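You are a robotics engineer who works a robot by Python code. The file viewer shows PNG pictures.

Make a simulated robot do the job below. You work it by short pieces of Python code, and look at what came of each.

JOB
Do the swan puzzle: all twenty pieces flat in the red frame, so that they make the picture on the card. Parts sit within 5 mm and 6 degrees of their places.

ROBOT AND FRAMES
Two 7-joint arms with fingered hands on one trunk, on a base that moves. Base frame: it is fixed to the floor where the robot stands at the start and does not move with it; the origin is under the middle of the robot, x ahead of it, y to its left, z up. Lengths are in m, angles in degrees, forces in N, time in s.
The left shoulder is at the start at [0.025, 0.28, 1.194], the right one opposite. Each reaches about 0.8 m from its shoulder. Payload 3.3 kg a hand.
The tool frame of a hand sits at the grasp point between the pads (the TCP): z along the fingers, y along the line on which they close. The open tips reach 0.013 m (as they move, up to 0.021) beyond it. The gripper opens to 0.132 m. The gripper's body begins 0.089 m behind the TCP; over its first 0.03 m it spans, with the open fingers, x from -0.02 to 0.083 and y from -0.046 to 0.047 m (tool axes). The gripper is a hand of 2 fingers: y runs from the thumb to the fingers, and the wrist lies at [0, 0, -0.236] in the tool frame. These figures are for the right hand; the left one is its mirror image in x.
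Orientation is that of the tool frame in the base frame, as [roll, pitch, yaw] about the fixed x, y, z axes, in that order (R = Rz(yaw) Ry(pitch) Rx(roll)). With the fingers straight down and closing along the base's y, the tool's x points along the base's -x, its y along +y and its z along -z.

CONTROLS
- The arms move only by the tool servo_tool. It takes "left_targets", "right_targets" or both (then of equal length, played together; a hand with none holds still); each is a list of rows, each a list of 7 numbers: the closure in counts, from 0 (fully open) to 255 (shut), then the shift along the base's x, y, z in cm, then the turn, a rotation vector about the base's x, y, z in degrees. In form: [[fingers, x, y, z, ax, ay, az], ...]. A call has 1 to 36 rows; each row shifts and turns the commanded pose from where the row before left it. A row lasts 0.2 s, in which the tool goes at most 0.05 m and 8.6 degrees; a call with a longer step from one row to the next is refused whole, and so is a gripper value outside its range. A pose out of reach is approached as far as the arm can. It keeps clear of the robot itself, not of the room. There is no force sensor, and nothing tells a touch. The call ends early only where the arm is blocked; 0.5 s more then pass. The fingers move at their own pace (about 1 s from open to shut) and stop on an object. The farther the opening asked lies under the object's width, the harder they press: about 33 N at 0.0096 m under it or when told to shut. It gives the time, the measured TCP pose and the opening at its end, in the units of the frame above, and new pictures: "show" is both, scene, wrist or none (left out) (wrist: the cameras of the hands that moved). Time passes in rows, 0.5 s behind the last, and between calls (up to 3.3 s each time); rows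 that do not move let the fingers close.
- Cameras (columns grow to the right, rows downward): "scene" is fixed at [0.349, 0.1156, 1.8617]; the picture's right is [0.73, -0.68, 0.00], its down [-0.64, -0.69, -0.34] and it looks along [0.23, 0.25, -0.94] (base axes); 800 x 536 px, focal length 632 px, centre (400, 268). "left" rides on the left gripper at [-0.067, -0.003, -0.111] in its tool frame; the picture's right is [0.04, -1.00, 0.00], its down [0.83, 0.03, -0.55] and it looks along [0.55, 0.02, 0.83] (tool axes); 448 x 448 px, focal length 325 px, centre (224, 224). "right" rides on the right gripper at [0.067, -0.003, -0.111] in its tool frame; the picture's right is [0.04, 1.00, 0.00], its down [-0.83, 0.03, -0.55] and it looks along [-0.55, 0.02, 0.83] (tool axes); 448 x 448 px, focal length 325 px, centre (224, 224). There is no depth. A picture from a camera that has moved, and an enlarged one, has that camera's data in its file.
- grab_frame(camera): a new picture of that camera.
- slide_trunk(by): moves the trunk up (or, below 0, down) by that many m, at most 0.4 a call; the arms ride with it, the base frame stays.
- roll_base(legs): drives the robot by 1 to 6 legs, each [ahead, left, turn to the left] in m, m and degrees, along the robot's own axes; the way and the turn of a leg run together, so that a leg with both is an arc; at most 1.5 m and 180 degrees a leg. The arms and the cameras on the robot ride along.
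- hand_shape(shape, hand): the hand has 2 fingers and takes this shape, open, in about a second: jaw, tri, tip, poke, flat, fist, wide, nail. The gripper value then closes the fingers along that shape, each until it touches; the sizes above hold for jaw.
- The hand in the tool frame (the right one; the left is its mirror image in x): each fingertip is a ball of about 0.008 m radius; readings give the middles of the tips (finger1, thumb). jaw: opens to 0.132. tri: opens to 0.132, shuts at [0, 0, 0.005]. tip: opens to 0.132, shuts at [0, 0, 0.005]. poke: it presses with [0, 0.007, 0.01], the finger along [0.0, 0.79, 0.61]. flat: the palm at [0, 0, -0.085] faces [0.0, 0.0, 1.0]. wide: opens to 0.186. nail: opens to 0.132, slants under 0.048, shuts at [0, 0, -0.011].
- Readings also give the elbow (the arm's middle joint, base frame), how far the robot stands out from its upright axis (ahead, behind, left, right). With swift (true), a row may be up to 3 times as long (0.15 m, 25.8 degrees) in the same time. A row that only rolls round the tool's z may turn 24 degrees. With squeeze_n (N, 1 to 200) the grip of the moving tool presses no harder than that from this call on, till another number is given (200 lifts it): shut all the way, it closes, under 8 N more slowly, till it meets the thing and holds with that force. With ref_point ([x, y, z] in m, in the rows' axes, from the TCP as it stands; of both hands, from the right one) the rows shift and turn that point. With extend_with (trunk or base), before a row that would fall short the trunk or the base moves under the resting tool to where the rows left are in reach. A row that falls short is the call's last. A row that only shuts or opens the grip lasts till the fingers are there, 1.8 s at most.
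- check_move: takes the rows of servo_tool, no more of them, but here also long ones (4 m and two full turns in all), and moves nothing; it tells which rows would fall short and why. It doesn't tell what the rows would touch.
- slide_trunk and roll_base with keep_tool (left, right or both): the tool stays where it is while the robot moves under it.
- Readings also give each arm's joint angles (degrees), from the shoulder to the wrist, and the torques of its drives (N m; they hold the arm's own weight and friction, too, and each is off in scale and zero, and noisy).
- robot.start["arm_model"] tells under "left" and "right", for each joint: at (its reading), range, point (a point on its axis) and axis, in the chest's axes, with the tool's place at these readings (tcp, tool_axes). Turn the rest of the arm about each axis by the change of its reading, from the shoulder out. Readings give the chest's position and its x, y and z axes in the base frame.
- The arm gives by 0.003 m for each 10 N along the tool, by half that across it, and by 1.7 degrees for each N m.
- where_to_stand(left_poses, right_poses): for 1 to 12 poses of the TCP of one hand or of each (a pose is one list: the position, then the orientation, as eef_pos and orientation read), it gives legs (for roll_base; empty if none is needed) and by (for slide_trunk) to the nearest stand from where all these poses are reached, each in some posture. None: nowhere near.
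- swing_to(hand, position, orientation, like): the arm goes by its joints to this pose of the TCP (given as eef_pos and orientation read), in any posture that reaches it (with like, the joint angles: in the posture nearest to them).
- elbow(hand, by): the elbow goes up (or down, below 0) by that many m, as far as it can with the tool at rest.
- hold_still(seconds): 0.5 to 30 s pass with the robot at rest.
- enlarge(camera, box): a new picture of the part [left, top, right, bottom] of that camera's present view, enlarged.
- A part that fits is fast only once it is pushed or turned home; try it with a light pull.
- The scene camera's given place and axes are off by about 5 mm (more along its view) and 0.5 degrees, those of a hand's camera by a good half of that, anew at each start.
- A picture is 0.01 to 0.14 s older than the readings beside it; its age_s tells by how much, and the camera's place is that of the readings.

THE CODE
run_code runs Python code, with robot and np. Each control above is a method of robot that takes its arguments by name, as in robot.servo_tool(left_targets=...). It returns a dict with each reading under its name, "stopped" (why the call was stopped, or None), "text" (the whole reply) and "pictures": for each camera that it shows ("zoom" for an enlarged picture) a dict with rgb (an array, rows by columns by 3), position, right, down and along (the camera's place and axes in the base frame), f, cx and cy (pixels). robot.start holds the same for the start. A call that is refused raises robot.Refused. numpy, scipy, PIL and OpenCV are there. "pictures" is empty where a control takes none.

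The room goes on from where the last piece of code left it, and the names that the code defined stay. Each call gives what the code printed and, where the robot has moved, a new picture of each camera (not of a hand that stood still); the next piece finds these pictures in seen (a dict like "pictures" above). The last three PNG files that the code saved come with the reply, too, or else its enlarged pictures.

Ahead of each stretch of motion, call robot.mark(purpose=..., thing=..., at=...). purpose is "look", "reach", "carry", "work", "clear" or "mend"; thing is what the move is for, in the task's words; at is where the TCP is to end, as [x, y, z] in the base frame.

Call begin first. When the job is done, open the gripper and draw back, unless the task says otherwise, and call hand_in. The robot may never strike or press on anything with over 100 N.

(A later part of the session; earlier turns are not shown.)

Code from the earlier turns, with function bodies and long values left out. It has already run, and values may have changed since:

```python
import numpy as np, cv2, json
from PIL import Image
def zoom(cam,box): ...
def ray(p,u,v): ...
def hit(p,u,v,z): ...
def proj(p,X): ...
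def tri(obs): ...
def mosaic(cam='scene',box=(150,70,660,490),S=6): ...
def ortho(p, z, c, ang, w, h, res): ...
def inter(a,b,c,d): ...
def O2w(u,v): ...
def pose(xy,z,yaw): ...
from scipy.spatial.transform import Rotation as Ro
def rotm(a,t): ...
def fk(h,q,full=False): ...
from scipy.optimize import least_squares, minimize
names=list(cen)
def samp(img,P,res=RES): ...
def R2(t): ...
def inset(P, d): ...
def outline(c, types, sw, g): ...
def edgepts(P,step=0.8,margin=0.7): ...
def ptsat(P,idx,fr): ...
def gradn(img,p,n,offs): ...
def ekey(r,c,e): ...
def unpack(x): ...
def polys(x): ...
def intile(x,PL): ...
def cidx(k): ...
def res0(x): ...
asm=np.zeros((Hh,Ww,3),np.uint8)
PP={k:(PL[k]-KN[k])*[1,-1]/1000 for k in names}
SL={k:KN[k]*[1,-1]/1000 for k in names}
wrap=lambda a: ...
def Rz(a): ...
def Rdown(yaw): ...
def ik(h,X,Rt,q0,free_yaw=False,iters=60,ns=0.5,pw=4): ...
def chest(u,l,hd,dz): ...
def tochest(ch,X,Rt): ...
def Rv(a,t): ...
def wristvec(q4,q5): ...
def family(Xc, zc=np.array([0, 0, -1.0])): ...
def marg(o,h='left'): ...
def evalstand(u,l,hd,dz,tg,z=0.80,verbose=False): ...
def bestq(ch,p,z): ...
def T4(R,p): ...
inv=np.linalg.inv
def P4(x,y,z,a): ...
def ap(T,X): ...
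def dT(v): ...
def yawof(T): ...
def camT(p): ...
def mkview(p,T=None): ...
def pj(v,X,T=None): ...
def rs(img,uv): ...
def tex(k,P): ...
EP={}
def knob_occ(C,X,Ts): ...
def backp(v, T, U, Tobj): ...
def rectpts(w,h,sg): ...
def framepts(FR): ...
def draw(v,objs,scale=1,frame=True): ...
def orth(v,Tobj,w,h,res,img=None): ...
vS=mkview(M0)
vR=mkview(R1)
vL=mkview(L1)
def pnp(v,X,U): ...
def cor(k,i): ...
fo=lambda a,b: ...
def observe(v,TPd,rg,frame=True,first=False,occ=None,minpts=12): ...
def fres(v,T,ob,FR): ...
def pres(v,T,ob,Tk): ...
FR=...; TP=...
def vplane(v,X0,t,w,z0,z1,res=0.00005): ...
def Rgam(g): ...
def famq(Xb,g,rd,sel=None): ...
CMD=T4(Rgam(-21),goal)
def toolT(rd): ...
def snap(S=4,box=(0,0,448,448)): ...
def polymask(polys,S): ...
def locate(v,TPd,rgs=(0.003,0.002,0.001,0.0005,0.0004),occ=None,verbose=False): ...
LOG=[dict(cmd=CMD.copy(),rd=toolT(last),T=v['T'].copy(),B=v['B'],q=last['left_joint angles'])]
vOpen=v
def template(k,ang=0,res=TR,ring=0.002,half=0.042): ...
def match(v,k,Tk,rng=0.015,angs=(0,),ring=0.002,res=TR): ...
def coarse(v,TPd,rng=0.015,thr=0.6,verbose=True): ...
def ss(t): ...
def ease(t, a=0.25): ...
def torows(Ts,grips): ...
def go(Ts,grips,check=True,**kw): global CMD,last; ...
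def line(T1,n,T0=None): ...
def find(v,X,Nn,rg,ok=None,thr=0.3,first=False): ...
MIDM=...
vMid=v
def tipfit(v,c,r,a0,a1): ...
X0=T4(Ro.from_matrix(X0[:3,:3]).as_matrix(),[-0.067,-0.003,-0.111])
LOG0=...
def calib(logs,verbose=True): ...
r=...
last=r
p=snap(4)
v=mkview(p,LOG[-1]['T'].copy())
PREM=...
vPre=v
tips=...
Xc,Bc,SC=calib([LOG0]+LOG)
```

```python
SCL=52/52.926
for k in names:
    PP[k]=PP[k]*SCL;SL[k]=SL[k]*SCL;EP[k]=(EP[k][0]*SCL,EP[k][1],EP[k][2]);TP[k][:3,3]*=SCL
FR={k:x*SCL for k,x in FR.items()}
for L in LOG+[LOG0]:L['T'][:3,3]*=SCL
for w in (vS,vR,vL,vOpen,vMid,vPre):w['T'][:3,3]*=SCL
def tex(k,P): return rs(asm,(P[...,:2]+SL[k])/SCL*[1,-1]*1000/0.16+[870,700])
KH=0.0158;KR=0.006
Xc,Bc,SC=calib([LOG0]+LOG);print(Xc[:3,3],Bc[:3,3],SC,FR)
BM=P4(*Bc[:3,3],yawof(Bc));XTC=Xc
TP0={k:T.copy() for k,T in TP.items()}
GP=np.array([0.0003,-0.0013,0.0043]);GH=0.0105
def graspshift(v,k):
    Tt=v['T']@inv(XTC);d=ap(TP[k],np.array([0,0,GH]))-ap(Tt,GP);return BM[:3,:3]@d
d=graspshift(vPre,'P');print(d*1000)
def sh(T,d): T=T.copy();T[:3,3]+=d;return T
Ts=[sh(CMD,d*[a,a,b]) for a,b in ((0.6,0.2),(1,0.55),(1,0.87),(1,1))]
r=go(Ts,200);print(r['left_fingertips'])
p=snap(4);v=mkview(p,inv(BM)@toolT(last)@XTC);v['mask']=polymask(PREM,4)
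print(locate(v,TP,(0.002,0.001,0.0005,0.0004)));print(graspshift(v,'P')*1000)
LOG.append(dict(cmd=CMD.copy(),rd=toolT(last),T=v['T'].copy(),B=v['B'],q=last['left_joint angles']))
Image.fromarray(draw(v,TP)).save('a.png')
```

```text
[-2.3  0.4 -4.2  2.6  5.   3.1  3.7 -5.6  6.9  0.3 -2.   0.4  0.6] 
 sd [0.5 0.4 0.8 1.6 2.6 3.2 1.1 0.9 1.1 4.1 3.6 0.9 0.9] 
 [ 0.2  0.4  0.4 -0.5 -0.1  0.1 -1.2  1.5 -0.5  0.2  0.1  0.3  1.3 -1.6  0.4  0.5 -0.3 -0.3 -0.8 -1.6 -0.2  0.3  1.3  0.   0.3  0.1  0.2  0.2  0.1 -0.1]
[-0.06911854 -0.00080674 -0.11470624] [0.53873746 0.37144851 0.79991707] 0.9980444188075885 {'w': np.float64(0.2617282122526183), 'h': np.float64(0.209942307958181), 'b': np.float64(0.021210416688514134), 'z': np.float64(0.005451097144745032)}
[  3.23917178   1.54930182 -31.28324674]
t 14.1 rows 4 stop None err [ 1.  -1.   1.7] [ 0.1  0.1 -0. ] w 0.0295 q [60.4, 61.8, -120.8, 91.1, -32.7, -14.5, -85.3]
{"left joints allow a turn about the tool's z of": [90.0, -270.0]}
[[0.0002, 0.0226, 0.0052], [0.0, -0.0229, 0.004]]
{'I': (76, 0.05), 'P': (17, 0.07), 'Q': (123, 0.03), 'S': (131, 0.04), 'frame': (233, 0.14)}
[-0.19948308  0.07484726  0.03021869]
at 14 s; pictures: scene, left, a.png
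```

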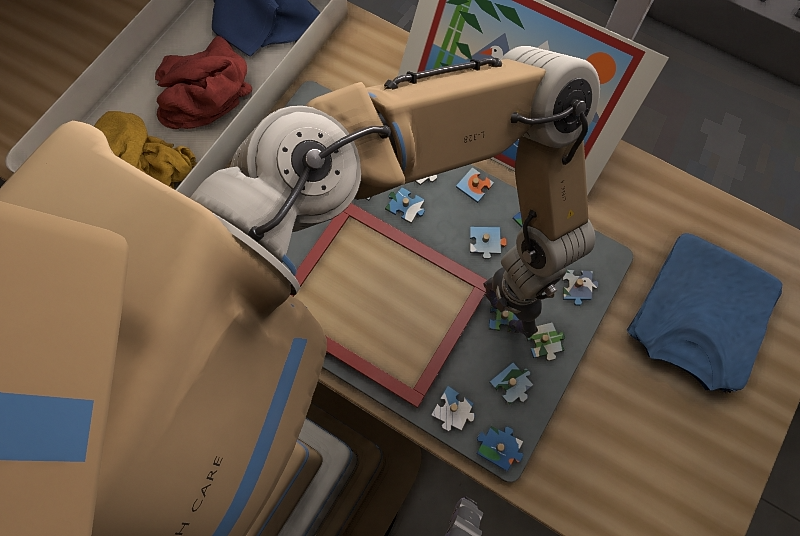

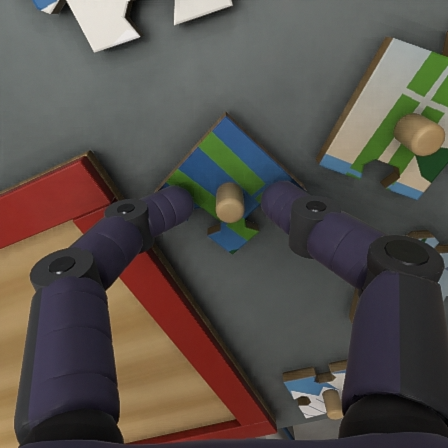

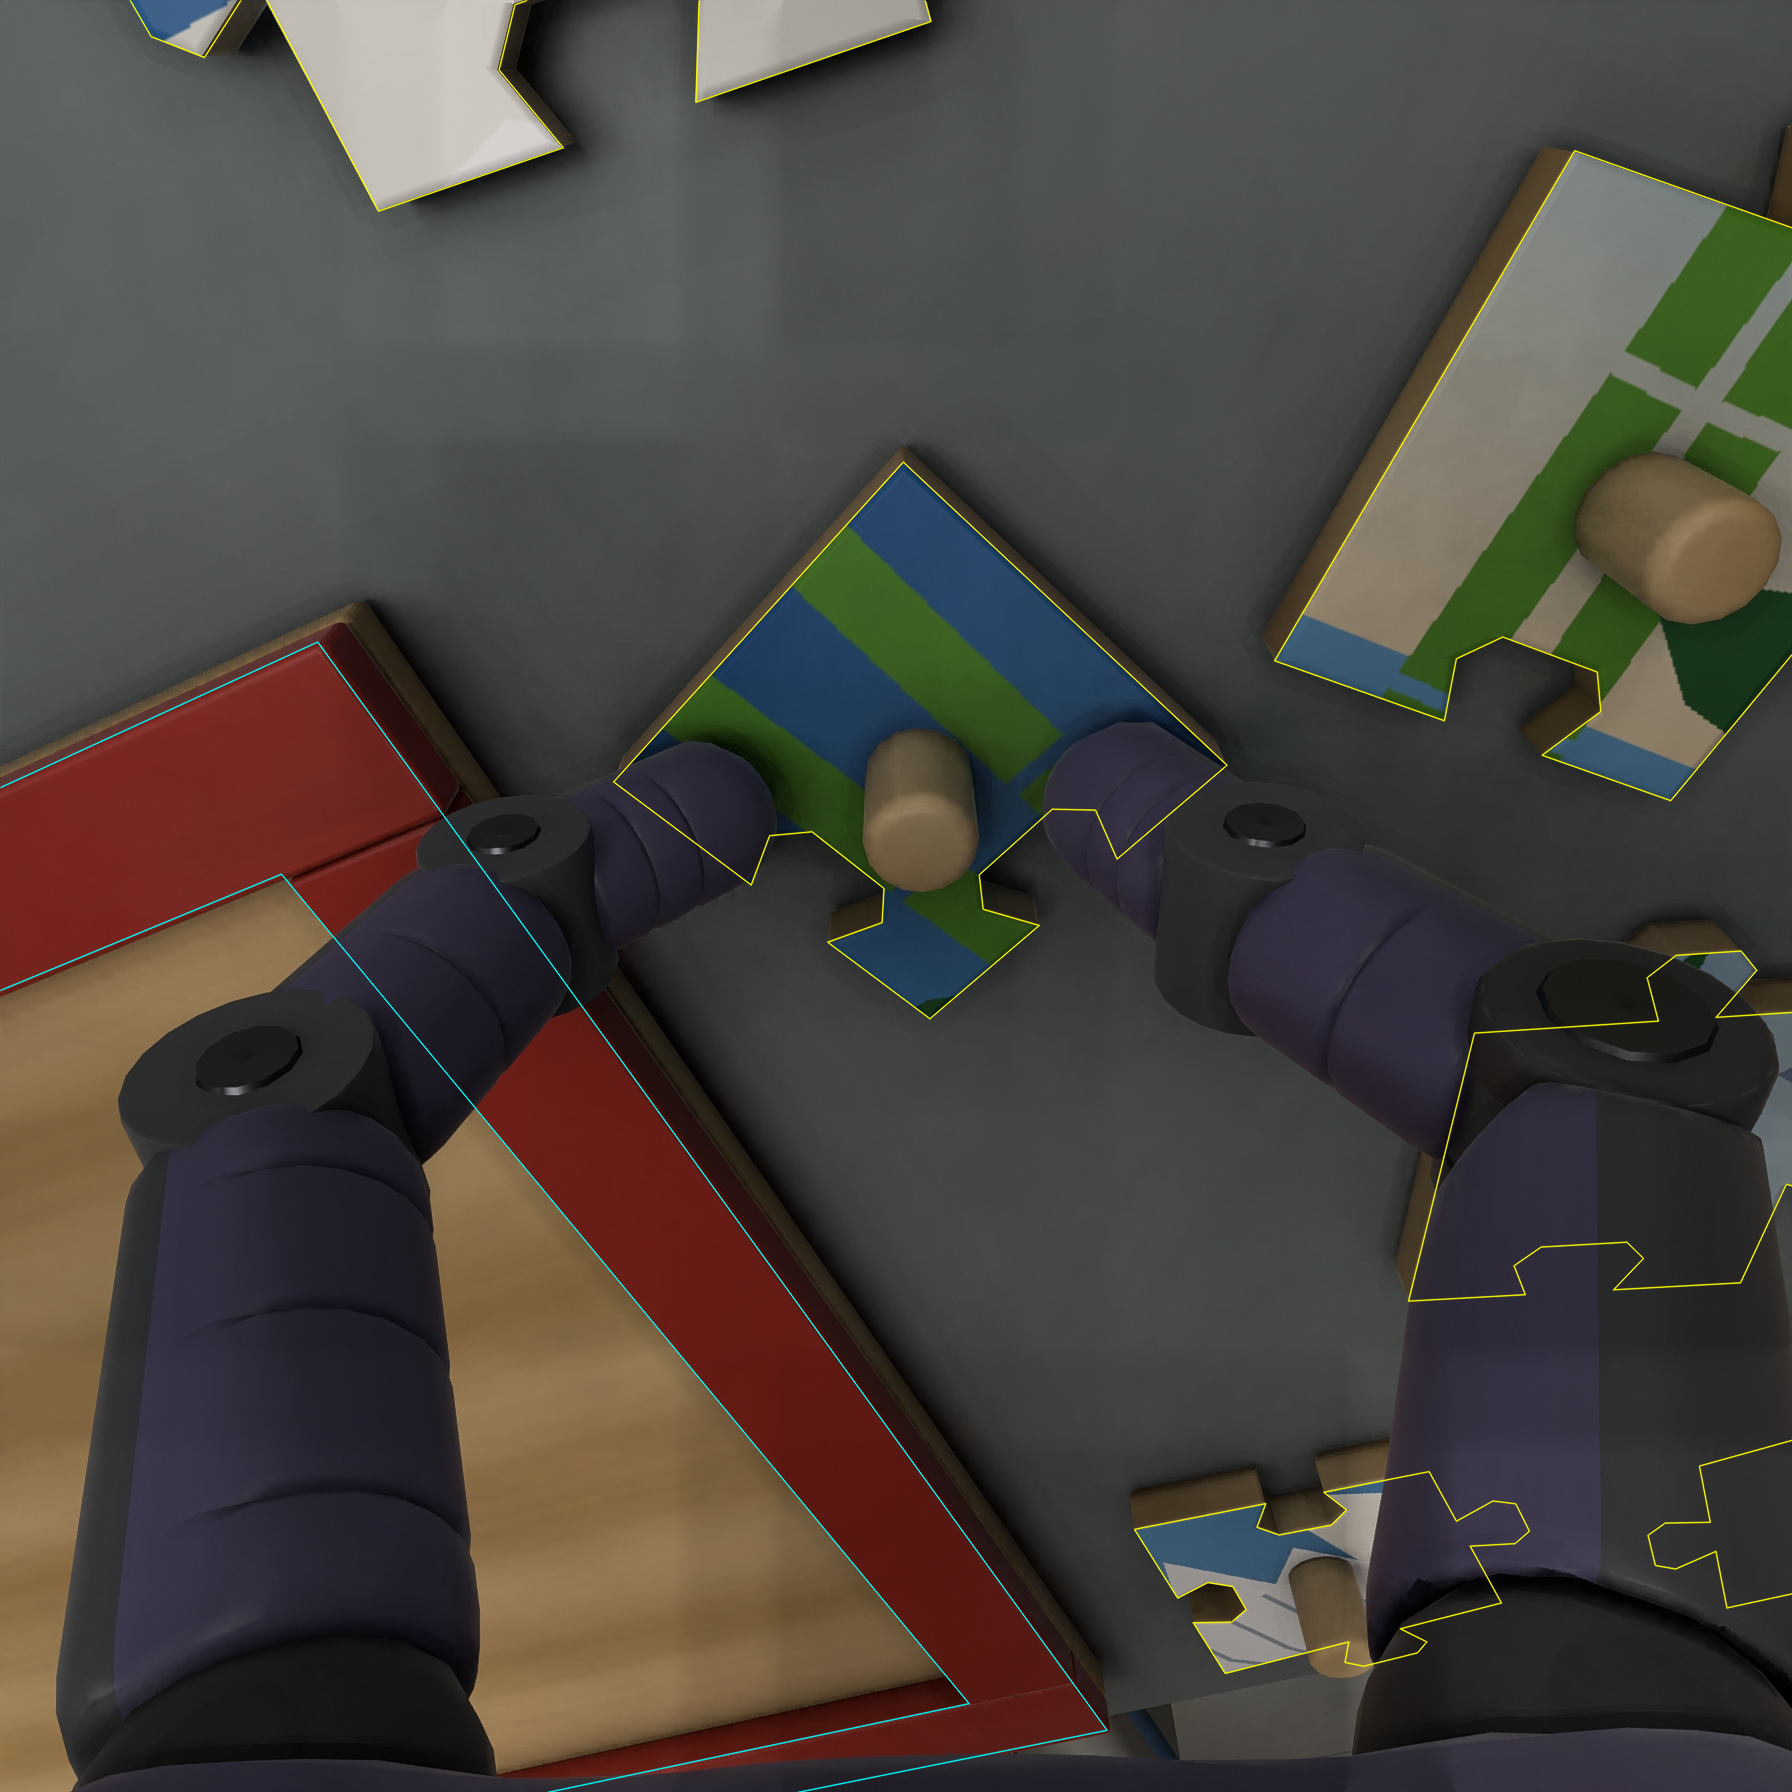

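```python
print({k:len(EP[k][0]) for k in names})
vG=v
tips=[(tipfit(v,(697,820),78,-60,100),last['left_fingertips'][0]),(tipfit(v,(1128,805),82,70,215),last['left_fingertips'][1])]+tips[2:]
Xc,Bc,SC=calib([LOG0]+LOG);print(Xc[:3,3],Bc[:3,3],SC)
for (a,al,sd),t in tips:
    c=ap(inv(Xc),np.array(t));print('r',round(np.sin(al)*np.linalg.norm(c)*1000,2),round(sd,2))
XTC=Xc;BM=P4(*Bc[:3,3],yawof(Bc));print(ap(inv(v['T']@inv(XTC)),ap(TP['P'],np.array([0,0,GH])))*1000)
r=go([CMD.copy()],255,squeeze_n=8);print(r['left_fingertips'])
robot.mark(purpose='carry',thing='puzzle piece (bottom left corner)',at=[float(a) for a in ap(BM,np.r_[SL['P'],0.021])])
p=snap(4);v=mkview(p,v['T'].copy());Image.fromarray(draw(v,TP)).save('a.png')
```

```text
{'A': 153, 'B': 196, 'C': 227, 'D': 157, 'E': 131, 'F': 192, 'G': 193, 'H': 212, 'I': 136, 'J': 219, 'K': 148, 'L': 173, 'M': 203, 'N': 186, 'O': 225, 'P': 30, 'Q': 168, 'R': 209, 'S': 256, 'T': 184}
[-2.2  0.5 -3.7  2.6  3.9  3.1  4.2 -6.2  7.4 -0.3 -4.9  0.4  0.3] 
 sd [0.5 0.4 0.8 1.4 2.5 3.2 1.  0.9 1.  4.  3.1 0.9 0.9] 
 [ 0.1  0.5  0.9 -0.4 -0.1  0.1 -1.5  1.  -0.8  0.8  0.1  0.3  1.  -2.  -0.5  1.1 -0.3 -0.2  0.6  0.9  1.  -1.4  0.1 -0.1 -0.4 -0.2 -0.1 -0.4 -0.2  0.1  0.5 -0.2  0.2  0.4  0.6 -0.2]
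[-0.06875857 -0.00091249 -0.1143358 ] [0.53922651 0.37081215 0.80041254] 0.9950863121312057
r 8.3 1.05
r 8.93 3.11
r 8.32 0.82
r 8.63 0.59
[ 0.86231835 -1.20148346  4.64331234]
t 14.8 rows 1 stop None err [ 1.2 -0.9  1.8] [ 0.1 -0.   0. ] w 0.0147 q [60.4, 61.8, -120.8, 91.2, -32.7, -14.6, -85.3]
{"left joints allow a turn about the tool's z of": [90.0, -270.0]}
[[0.0003, 0.0152, 0.0049], [-0.0002, -0.0157, 0.0044]]
at 15 s; pictures: scene, left, a.png
```

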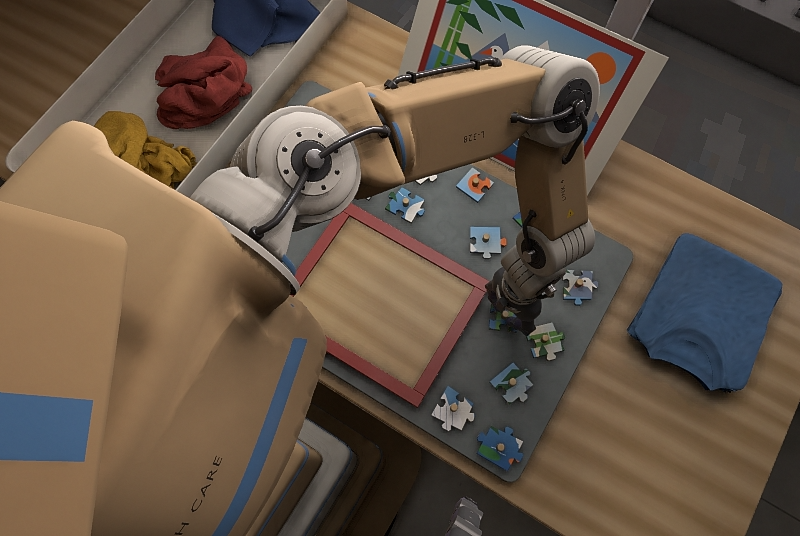

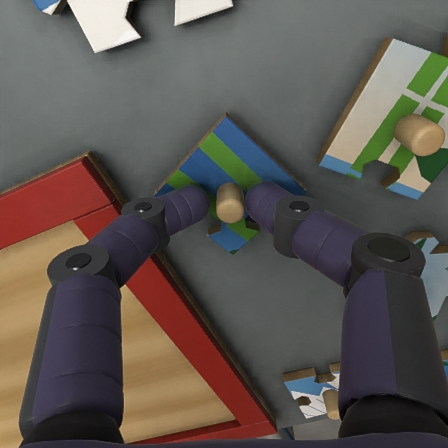

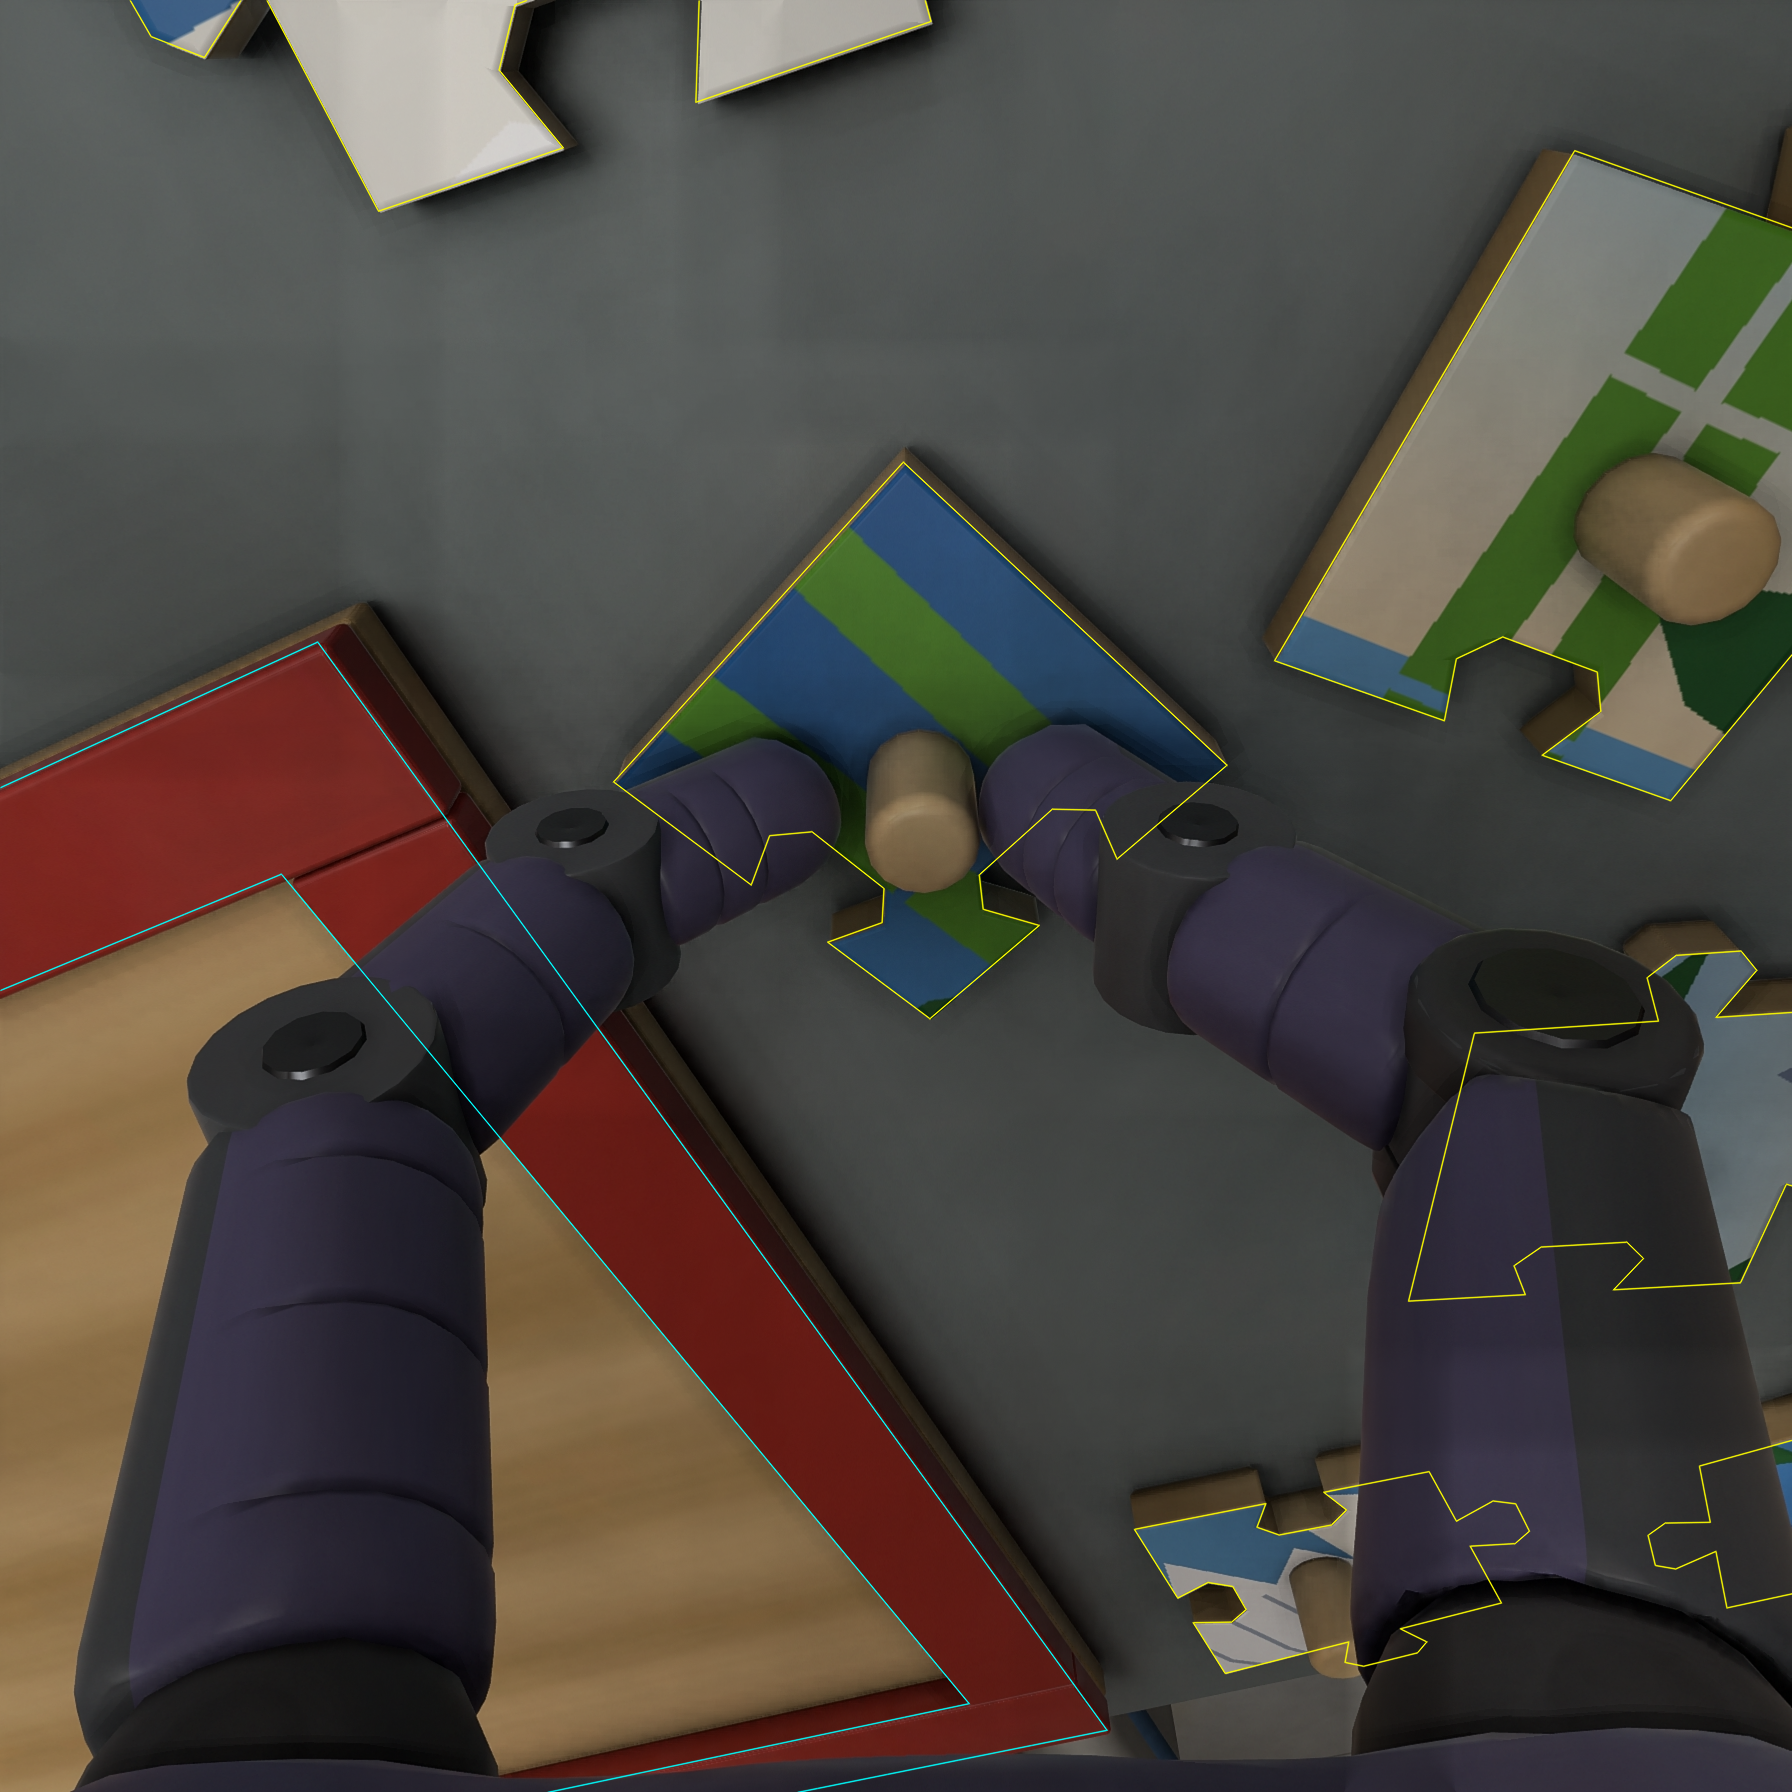

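```python
def mkEP(k,tol=1.0):
    P=PP[k]*1000*[1,-1];idx,fr=edgepts(P,0.8,0.9);p,n=ptsat(P,idx,fr);p=p*[1,-1]/1000;n=n*[1,-1]
    c=np.sqrt(tex(k,p[:,None]-n[:,None]*np.array([.9,1.1,1.3,1.6])[None,:,None]*1e-3).astype(np.float32))
    ok=np.ptp(c,axis=1).max(1)<tol
    return (np.c_[p,np.zeros(len(p))][ok],np.c_[n,np.zeros(len(p))][ok],idx[ok],fr[ok])
for k in names:EP[k]=mkEP(k)
print({k:len(EP[k][0]) for k in names})
# profile look
ims=[]
for w,k in ((vS,'P'),(vG,'P'),(vG,'Q'),(vS,'Q')):
    im=orth(w,TP[k],0.08,0.08,0.00008).copy()
    cv2.polylines(im,[((PP[k]*[1,-1]/0.00008+499.5)*16).astype(np.int32)],True,(255,255,0),1,cv2.LINE_AA,4);ims.append(im)
Image.fromarray(np.vstack([np.hstack(ims[:2]),np.hstack(ims[2:])])).save('a.png')
```

```text
{'A': 293, 'B': 290, 'C': 302, 'D': 260, 'E': 280, 'F': 287, 'G': 315, 'H': 300, 'I': 286, 'J': 314, 'K': 281, 'L': 285, 'M': 296, 'N': 300, 'O': 327, 'P': 265, 'Q': 285, 'R': 291, 'S': 301, 'T': 315}
at 15 s; pictures: a.png
```

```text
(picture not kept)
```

```python
def torows(Ts,grips):
    rows=[];T0=CMD
    for Tn,g in zip(Ts,grips):
        d=np.r_[(Tn[:3,3]-T0[:3,3])*100,np.degrees(Ro.from_matrix(Tn[:3,:3]@T0[:3,:3].T).as_rotvec())]
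        rows.append([float(g)]+[float(round(a,5))+0.0 for a in d]);T0=Tn
    return rows
def path(T0,xy1,z1,dyaw,zc,n_up=3,n_dn=3,R1=None,vmax=0.036,wmax=8.4,clear0=0.026,clear1=0.020):
    # lift to zc, travel while turning by dyaw, and sink to z1; the parts overlap once clear of the knobs
    p0=T0[:3,3];D=np.linalg.norm(np.array(xy1)-p0[:2])
    n=int(np.ceil(max(D/vmax,abs(dyaw)/wmax,1.5)+2));a=min(0.45,2.0/n)
    while max(D/0.044,abs(dyaw)/8.45)/(n*(1-a))>1: n+=1;a=min(0.45,2.0/n)
    N=n+n_up+n_dn-2;Ts=[]
    Rr=np.zeros(3) if R1 is None else Ro.from_matrix(R1@(Rz(dyaw)@T0[:3,:3]).T).as_rotvec()
    for i in range(1,N+1):
        s_=float(ease((i-(n_up-1))/n,a));z=p0[2]+(zc-p0[2])*ss(i/n_up)+(z1-zc)*ss((i-(N-n_dn))/n_dn)
        Ts.append(T4(Ro.from_rotvec(Rr*s_).as_matrix()@Rz(dyaw*s_)@T0[:3,:3],[*(p0[:2]+(np.array(xy1)-p0[:2])*s_),z]))
    return Ts
v['mask']=None
HOLDM=[[(14,448),(38,258),(118,198),(195,180),(222,200),(208,230),(172,255),(118,295),(130,448)],[(238,198),(262,177),(325,193),(425,238),(448,300),(448,448),(328,448),(333,350),(340,292),(268,255)],[(0,432),(448,432),(448,448),(0,448)]]
HM=polymask(HOLDM,4);PM=polymask([[(10,448),(24,262),(102,200),(176,180),(202,200),(190,230),(160,255),(112,295),(128,448)],[(254,198),(280,176),(345,195),(448,238),(448,448),(332,448),(342,350),(352,292),(284,255)],[(0,432),(448,432),(448,448),(0,448)]],4)
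vG['mask']=PM;print(locate(vG,TP,(0.0005,0.0004)))
ZS=0.0059
TS={k:P4(*SL[k],ZS,0) for k in names}
HELD='P';CP=inv(vG['T'])@TP['P']   # piece in camera frame
OFF=CMD@XTC@inv(vG['T'])           # map -> commanded base, local
print(OFF[:3,3],np.degrees(yawof(OFF)))
BC=P4(*OFF[:3,3],yawof(BM));BC[:3,3]+=ap(OFF,TP['P'][:3,3])-ap(BC,TP['P'][:3,3])
dy=wrap(-np.degrees(yawof(TP['P'])));print(dy)
R1=Rz(dy)@CMD[:3,:3];pt=(XTC@CP)[:3,3]
goal=ap(BC,TS['P'][:3,3]+[0,0,0.014])-R1@pt
Ts=[CMD.copy()]*2+path(CMD,goal[:2],goal[2],dy,CMD[2,3]+0.045)
print(len(Ts),goal)
r=go(Ts,255);print(r['left_fingertips'])
p=snap(4);v=mkview(p,inv(BC)@CMD@XTC);v['mask']=HM
Image.fromarray(draw(v,{**TP,'P':v['T']@CP})).save('a.png')
```

```text
{'I': (84, 0.07), 'P': (167, 0.04), 'Q': (170, 0.03), 'S': (148, 0.03), 'frame': (229, 0.13)}
[0.5375006  0.37212619 0.79769935] -74.12373177064457
156.09357737513358
27 [0.43141368 0.45121982 0.83361675]
t 20.6 rows 27 stop None err [ 2.1 -0.3 -0.5] [-0.1 -0.   0.1] w 0.0081 q [-9.0, 51.5, -112.9, 119.1, 59.4, -58.6, 5.7]
{"left joints allow a turn about the tool's z of": [190.0, -180.0]}
[[0.0007, 0.0113, 0.0049], [0.0001, -0.0116, 0.0052]]
at 21 s; pictures: scene, left, a.png
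```

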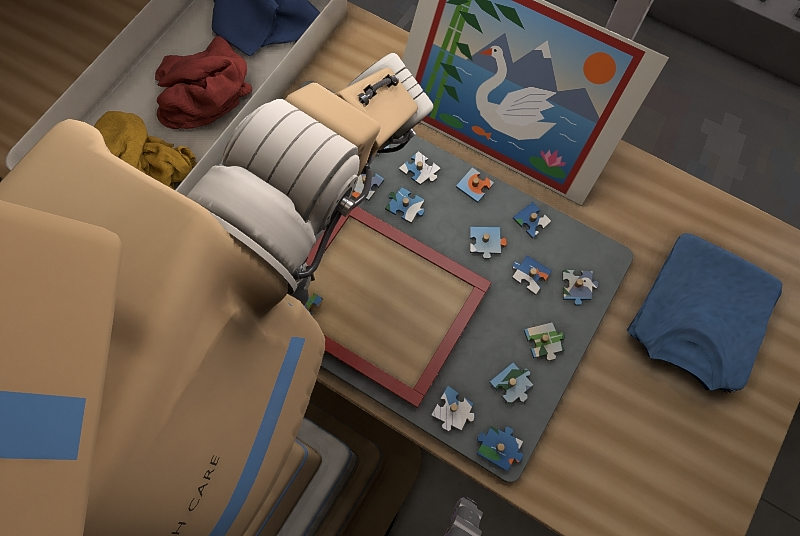

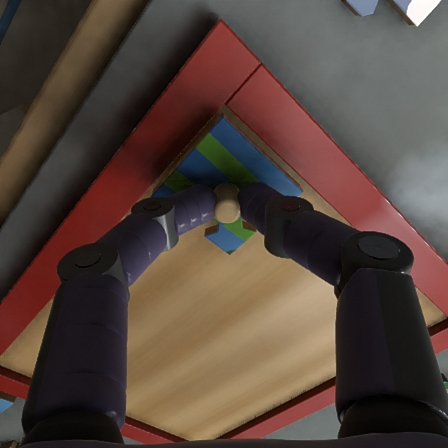

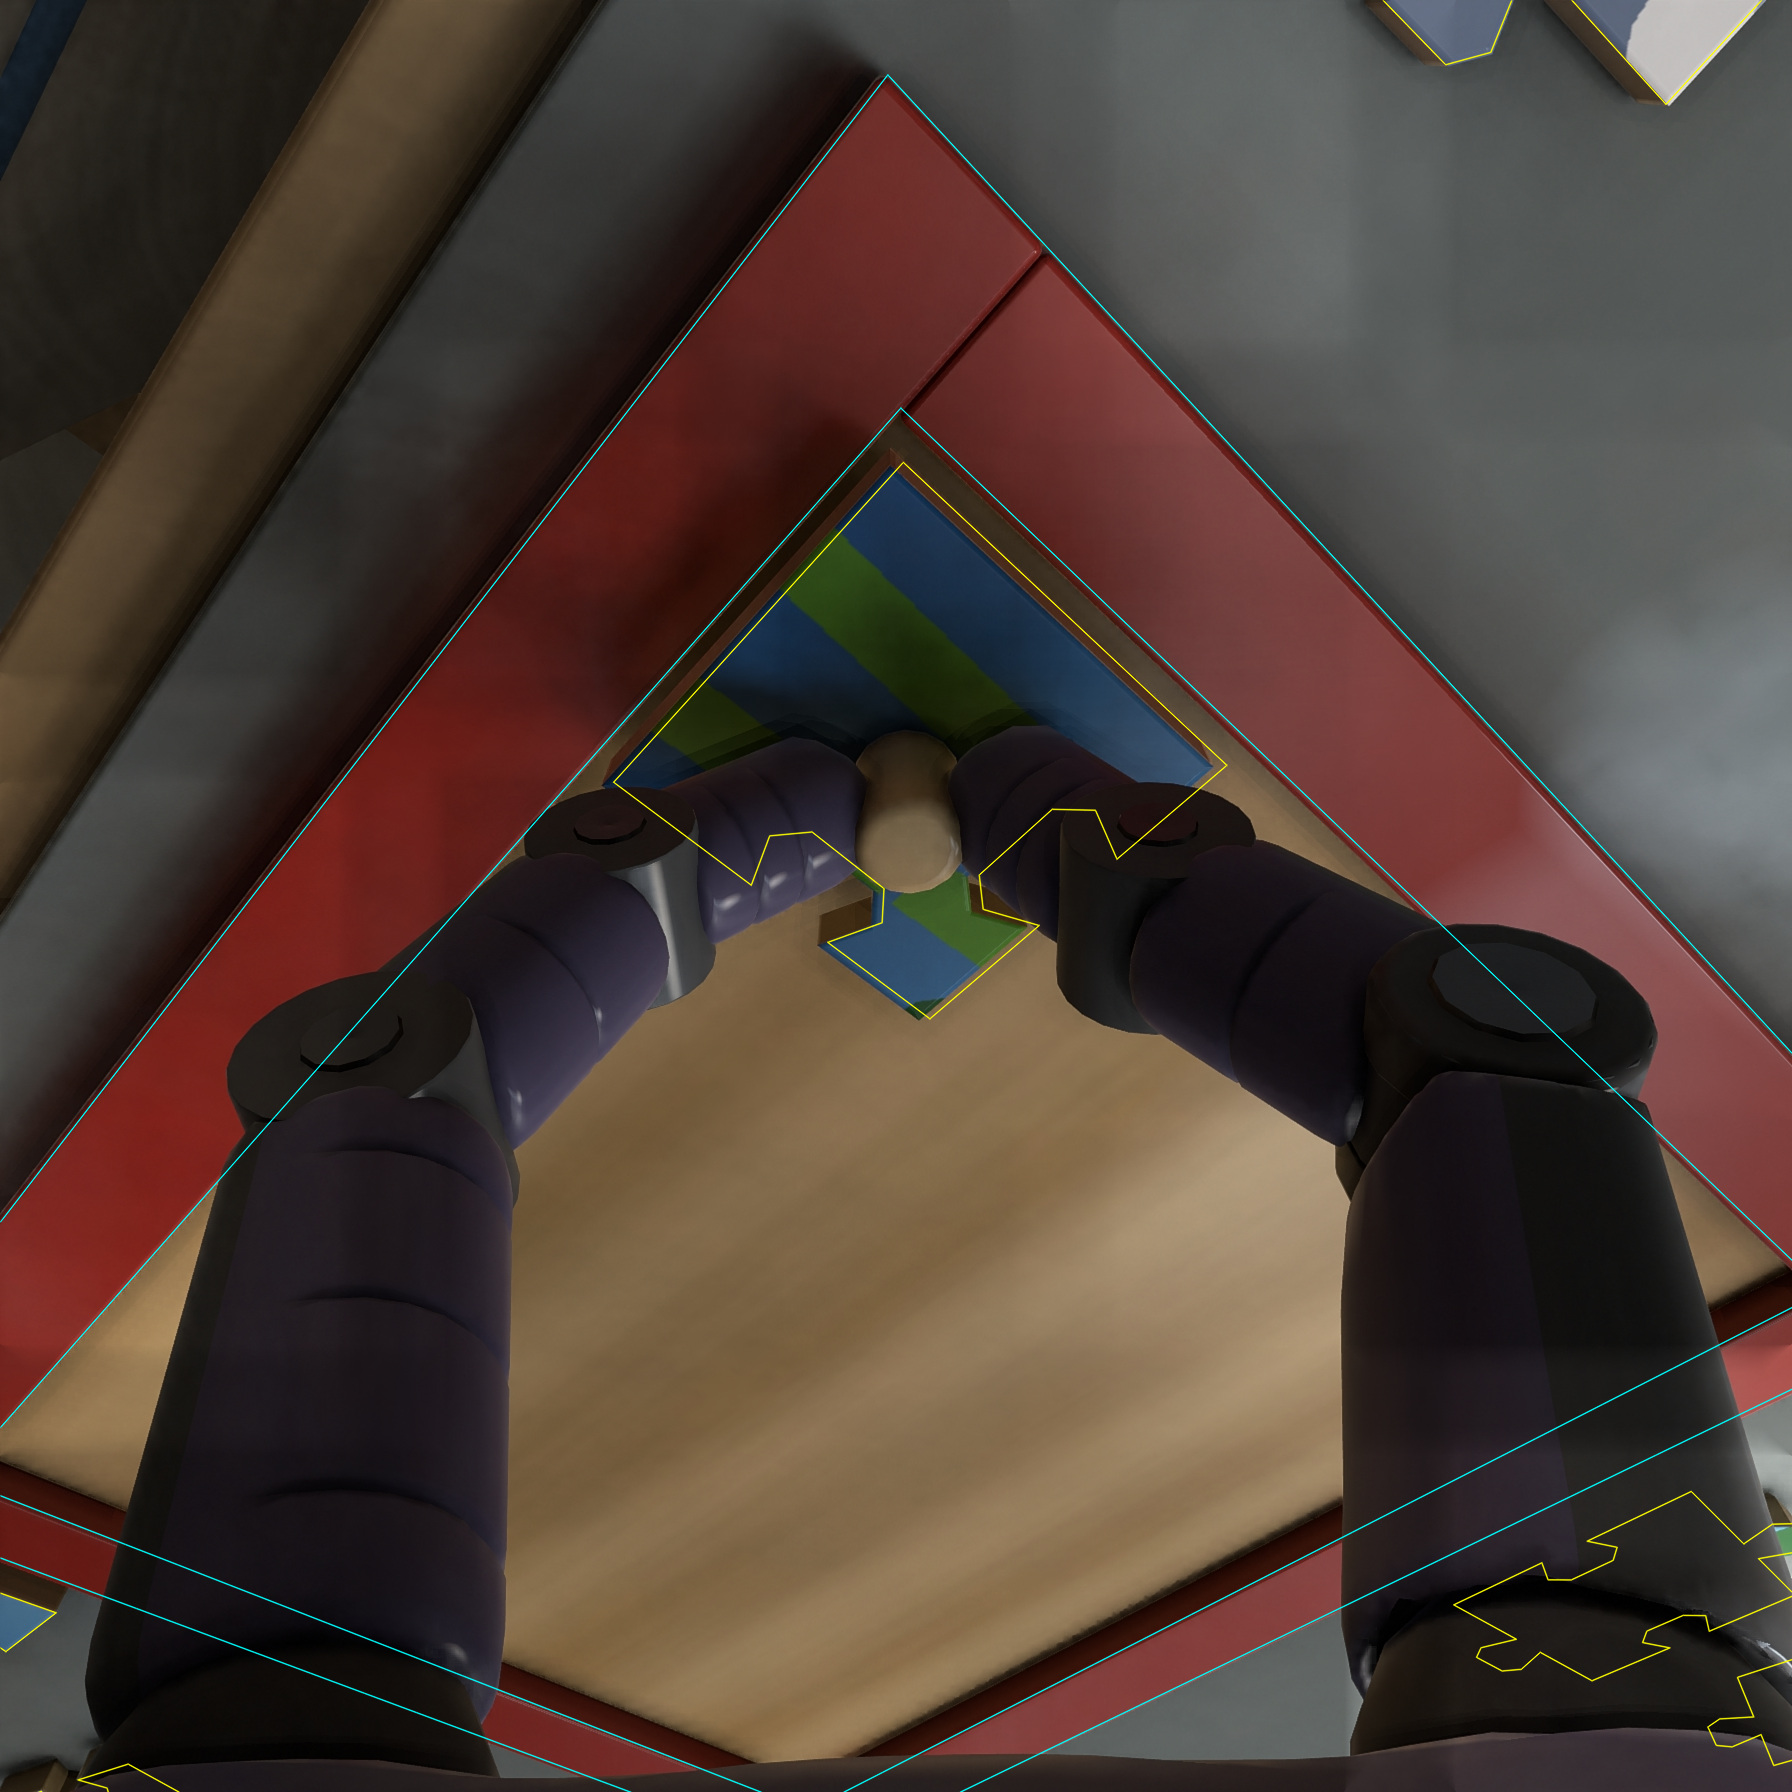

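```python
from matplotlib.path import Path as MPath
```

```text
Traceback (most recent call last):
  File "code34", line 2, in <module>
    from matplotlib.path import Path as MPath
ModuleNotFoundError: No module named 'matplotlib'
at 21 s; pictures: none, as the robot has not moved
```

```python
TH=0.0069
def heldmask(v,k,Tk,base,dil=10):
    m=np.zeros(base.shape,np.float32)
    for z in np.linspace(0,-TH,5):
        cv2.fillPoly(m,[pj(v,ap(Tk,np.c_[PP[k],np.full(len(PP[k]),z)])).round().astype(np.int32)],1)
    return np.maximum(base,cv2.dilate(m,np.ones((2*dil+1,)*2)))
def fitheld(v,k,Tk,rgs=(0.0015,0.001,0.0005,0.00035),prior=(0.004,0.05)):
    Tp=Tk.copy()
    for rg in rgs:
        o=observe(v,{k:Tk},rg,frame=False)[k];T0=Tk
        def res(d):
            T=T0@dT(d);E=inv(Tp)@T
            return np.r_[pres(v,v['T'],o,T)*1000,E[:3,3]/prior[0]*0.1,Ro.from_matrix(E[:3,:3]).as_rotvec()/prior[1]*0.1]
        r=least_squares(res,np.zeros(6),loss='cauchy',f_scale=rg*200,x_scale=1e-3,max_nfev=30);Tk=T0@dT(r.x)
    return Tk,(len(o[2]),round(float(np.median(np.abs(r.fun[:-6]))),3))
def desc(T): return np.r_[T[:3,3]*1000,Ro.from_matrix(T[:3,:3]).as_euler('xyz',degrees=True)].round(2)
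def statics(): return {k:T for k,T in TP.items() if k!=HELD}
def measure(v,CP,first=True):
    k=HELD;v['mask']=HM;Tk=v['T']@CP
    if first:
        b=match(v,k,Tk,0.004,angs=np.radians([-4,-2,0,2,4]),ring=0.0,res=0.0003);print('match',np.round(b,4))
        if b[0]>0.5 and (np.hypot(b[1],b[2])>0.0013 or abs(b[3])>0.04): Tk=Tk@P4(b[1],b[2],0,b[3])
    Tk,inf=fitheld(v,k,Tk,(0.0015,0.001,0.0005,0.00035) if first else (0.0005,0.00035));CP=inv(v['T'])@Tk
    v['mask']=heldmask(v,k,Tk,HM)
    T0=v['T'].copy();info=locate(v,statics(),(0.0015,0.001,0.0005,0.00035) if first else (0.001,0.0005,0.00035))
    print('held',inf,'static',info,'cam moved',((v['T'][:3,3]-T0[:3,3])*1000).round(1))
    print('in tool',desc(XTC@CP),'\nvs slot',desc(inv(TS[k])@v['T']@CP))
    return CP
CP=measure(v,CP)
LOG.append(dict(cmd=CMD.copy(),rd=toolT(last),T=v['T'].copy(),B=v['B'],q=last['left_joint angles']))
im=draw(v,{**TP,'P':v['T']@CP});Image.fromarray(im[0:1100,400:1500]).resize((1650,1650),Image.BICUBIC).save('a.png')
print(FR,(PP['P']+SL['P']).min(0))
```

```text
match [ 0.6984  0.001  -0.0007  0.      0.6612]
held (158, 0.005) static {'O': (43, 0.03), 'S': (39, 0.04), 'frame': (254, 0.12)} cam moved [-2.7  0.5 -3.2]
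in tool [  1.24   0.1   15.38 179.77   0.21  45.01] 
vs slot [ 0.01  0.02 11.25 -0.06 -0.8  -0.27]
{'w': np.float64(0.2617282122526183), 'h': np.float64(0.209942307958181), 'b': np.float64(0.021210416688514134), 'z': np.float64(0.005451097144745032)} [-0.1296515  -0.10368447]
at 21 s; pictures: a.png
```

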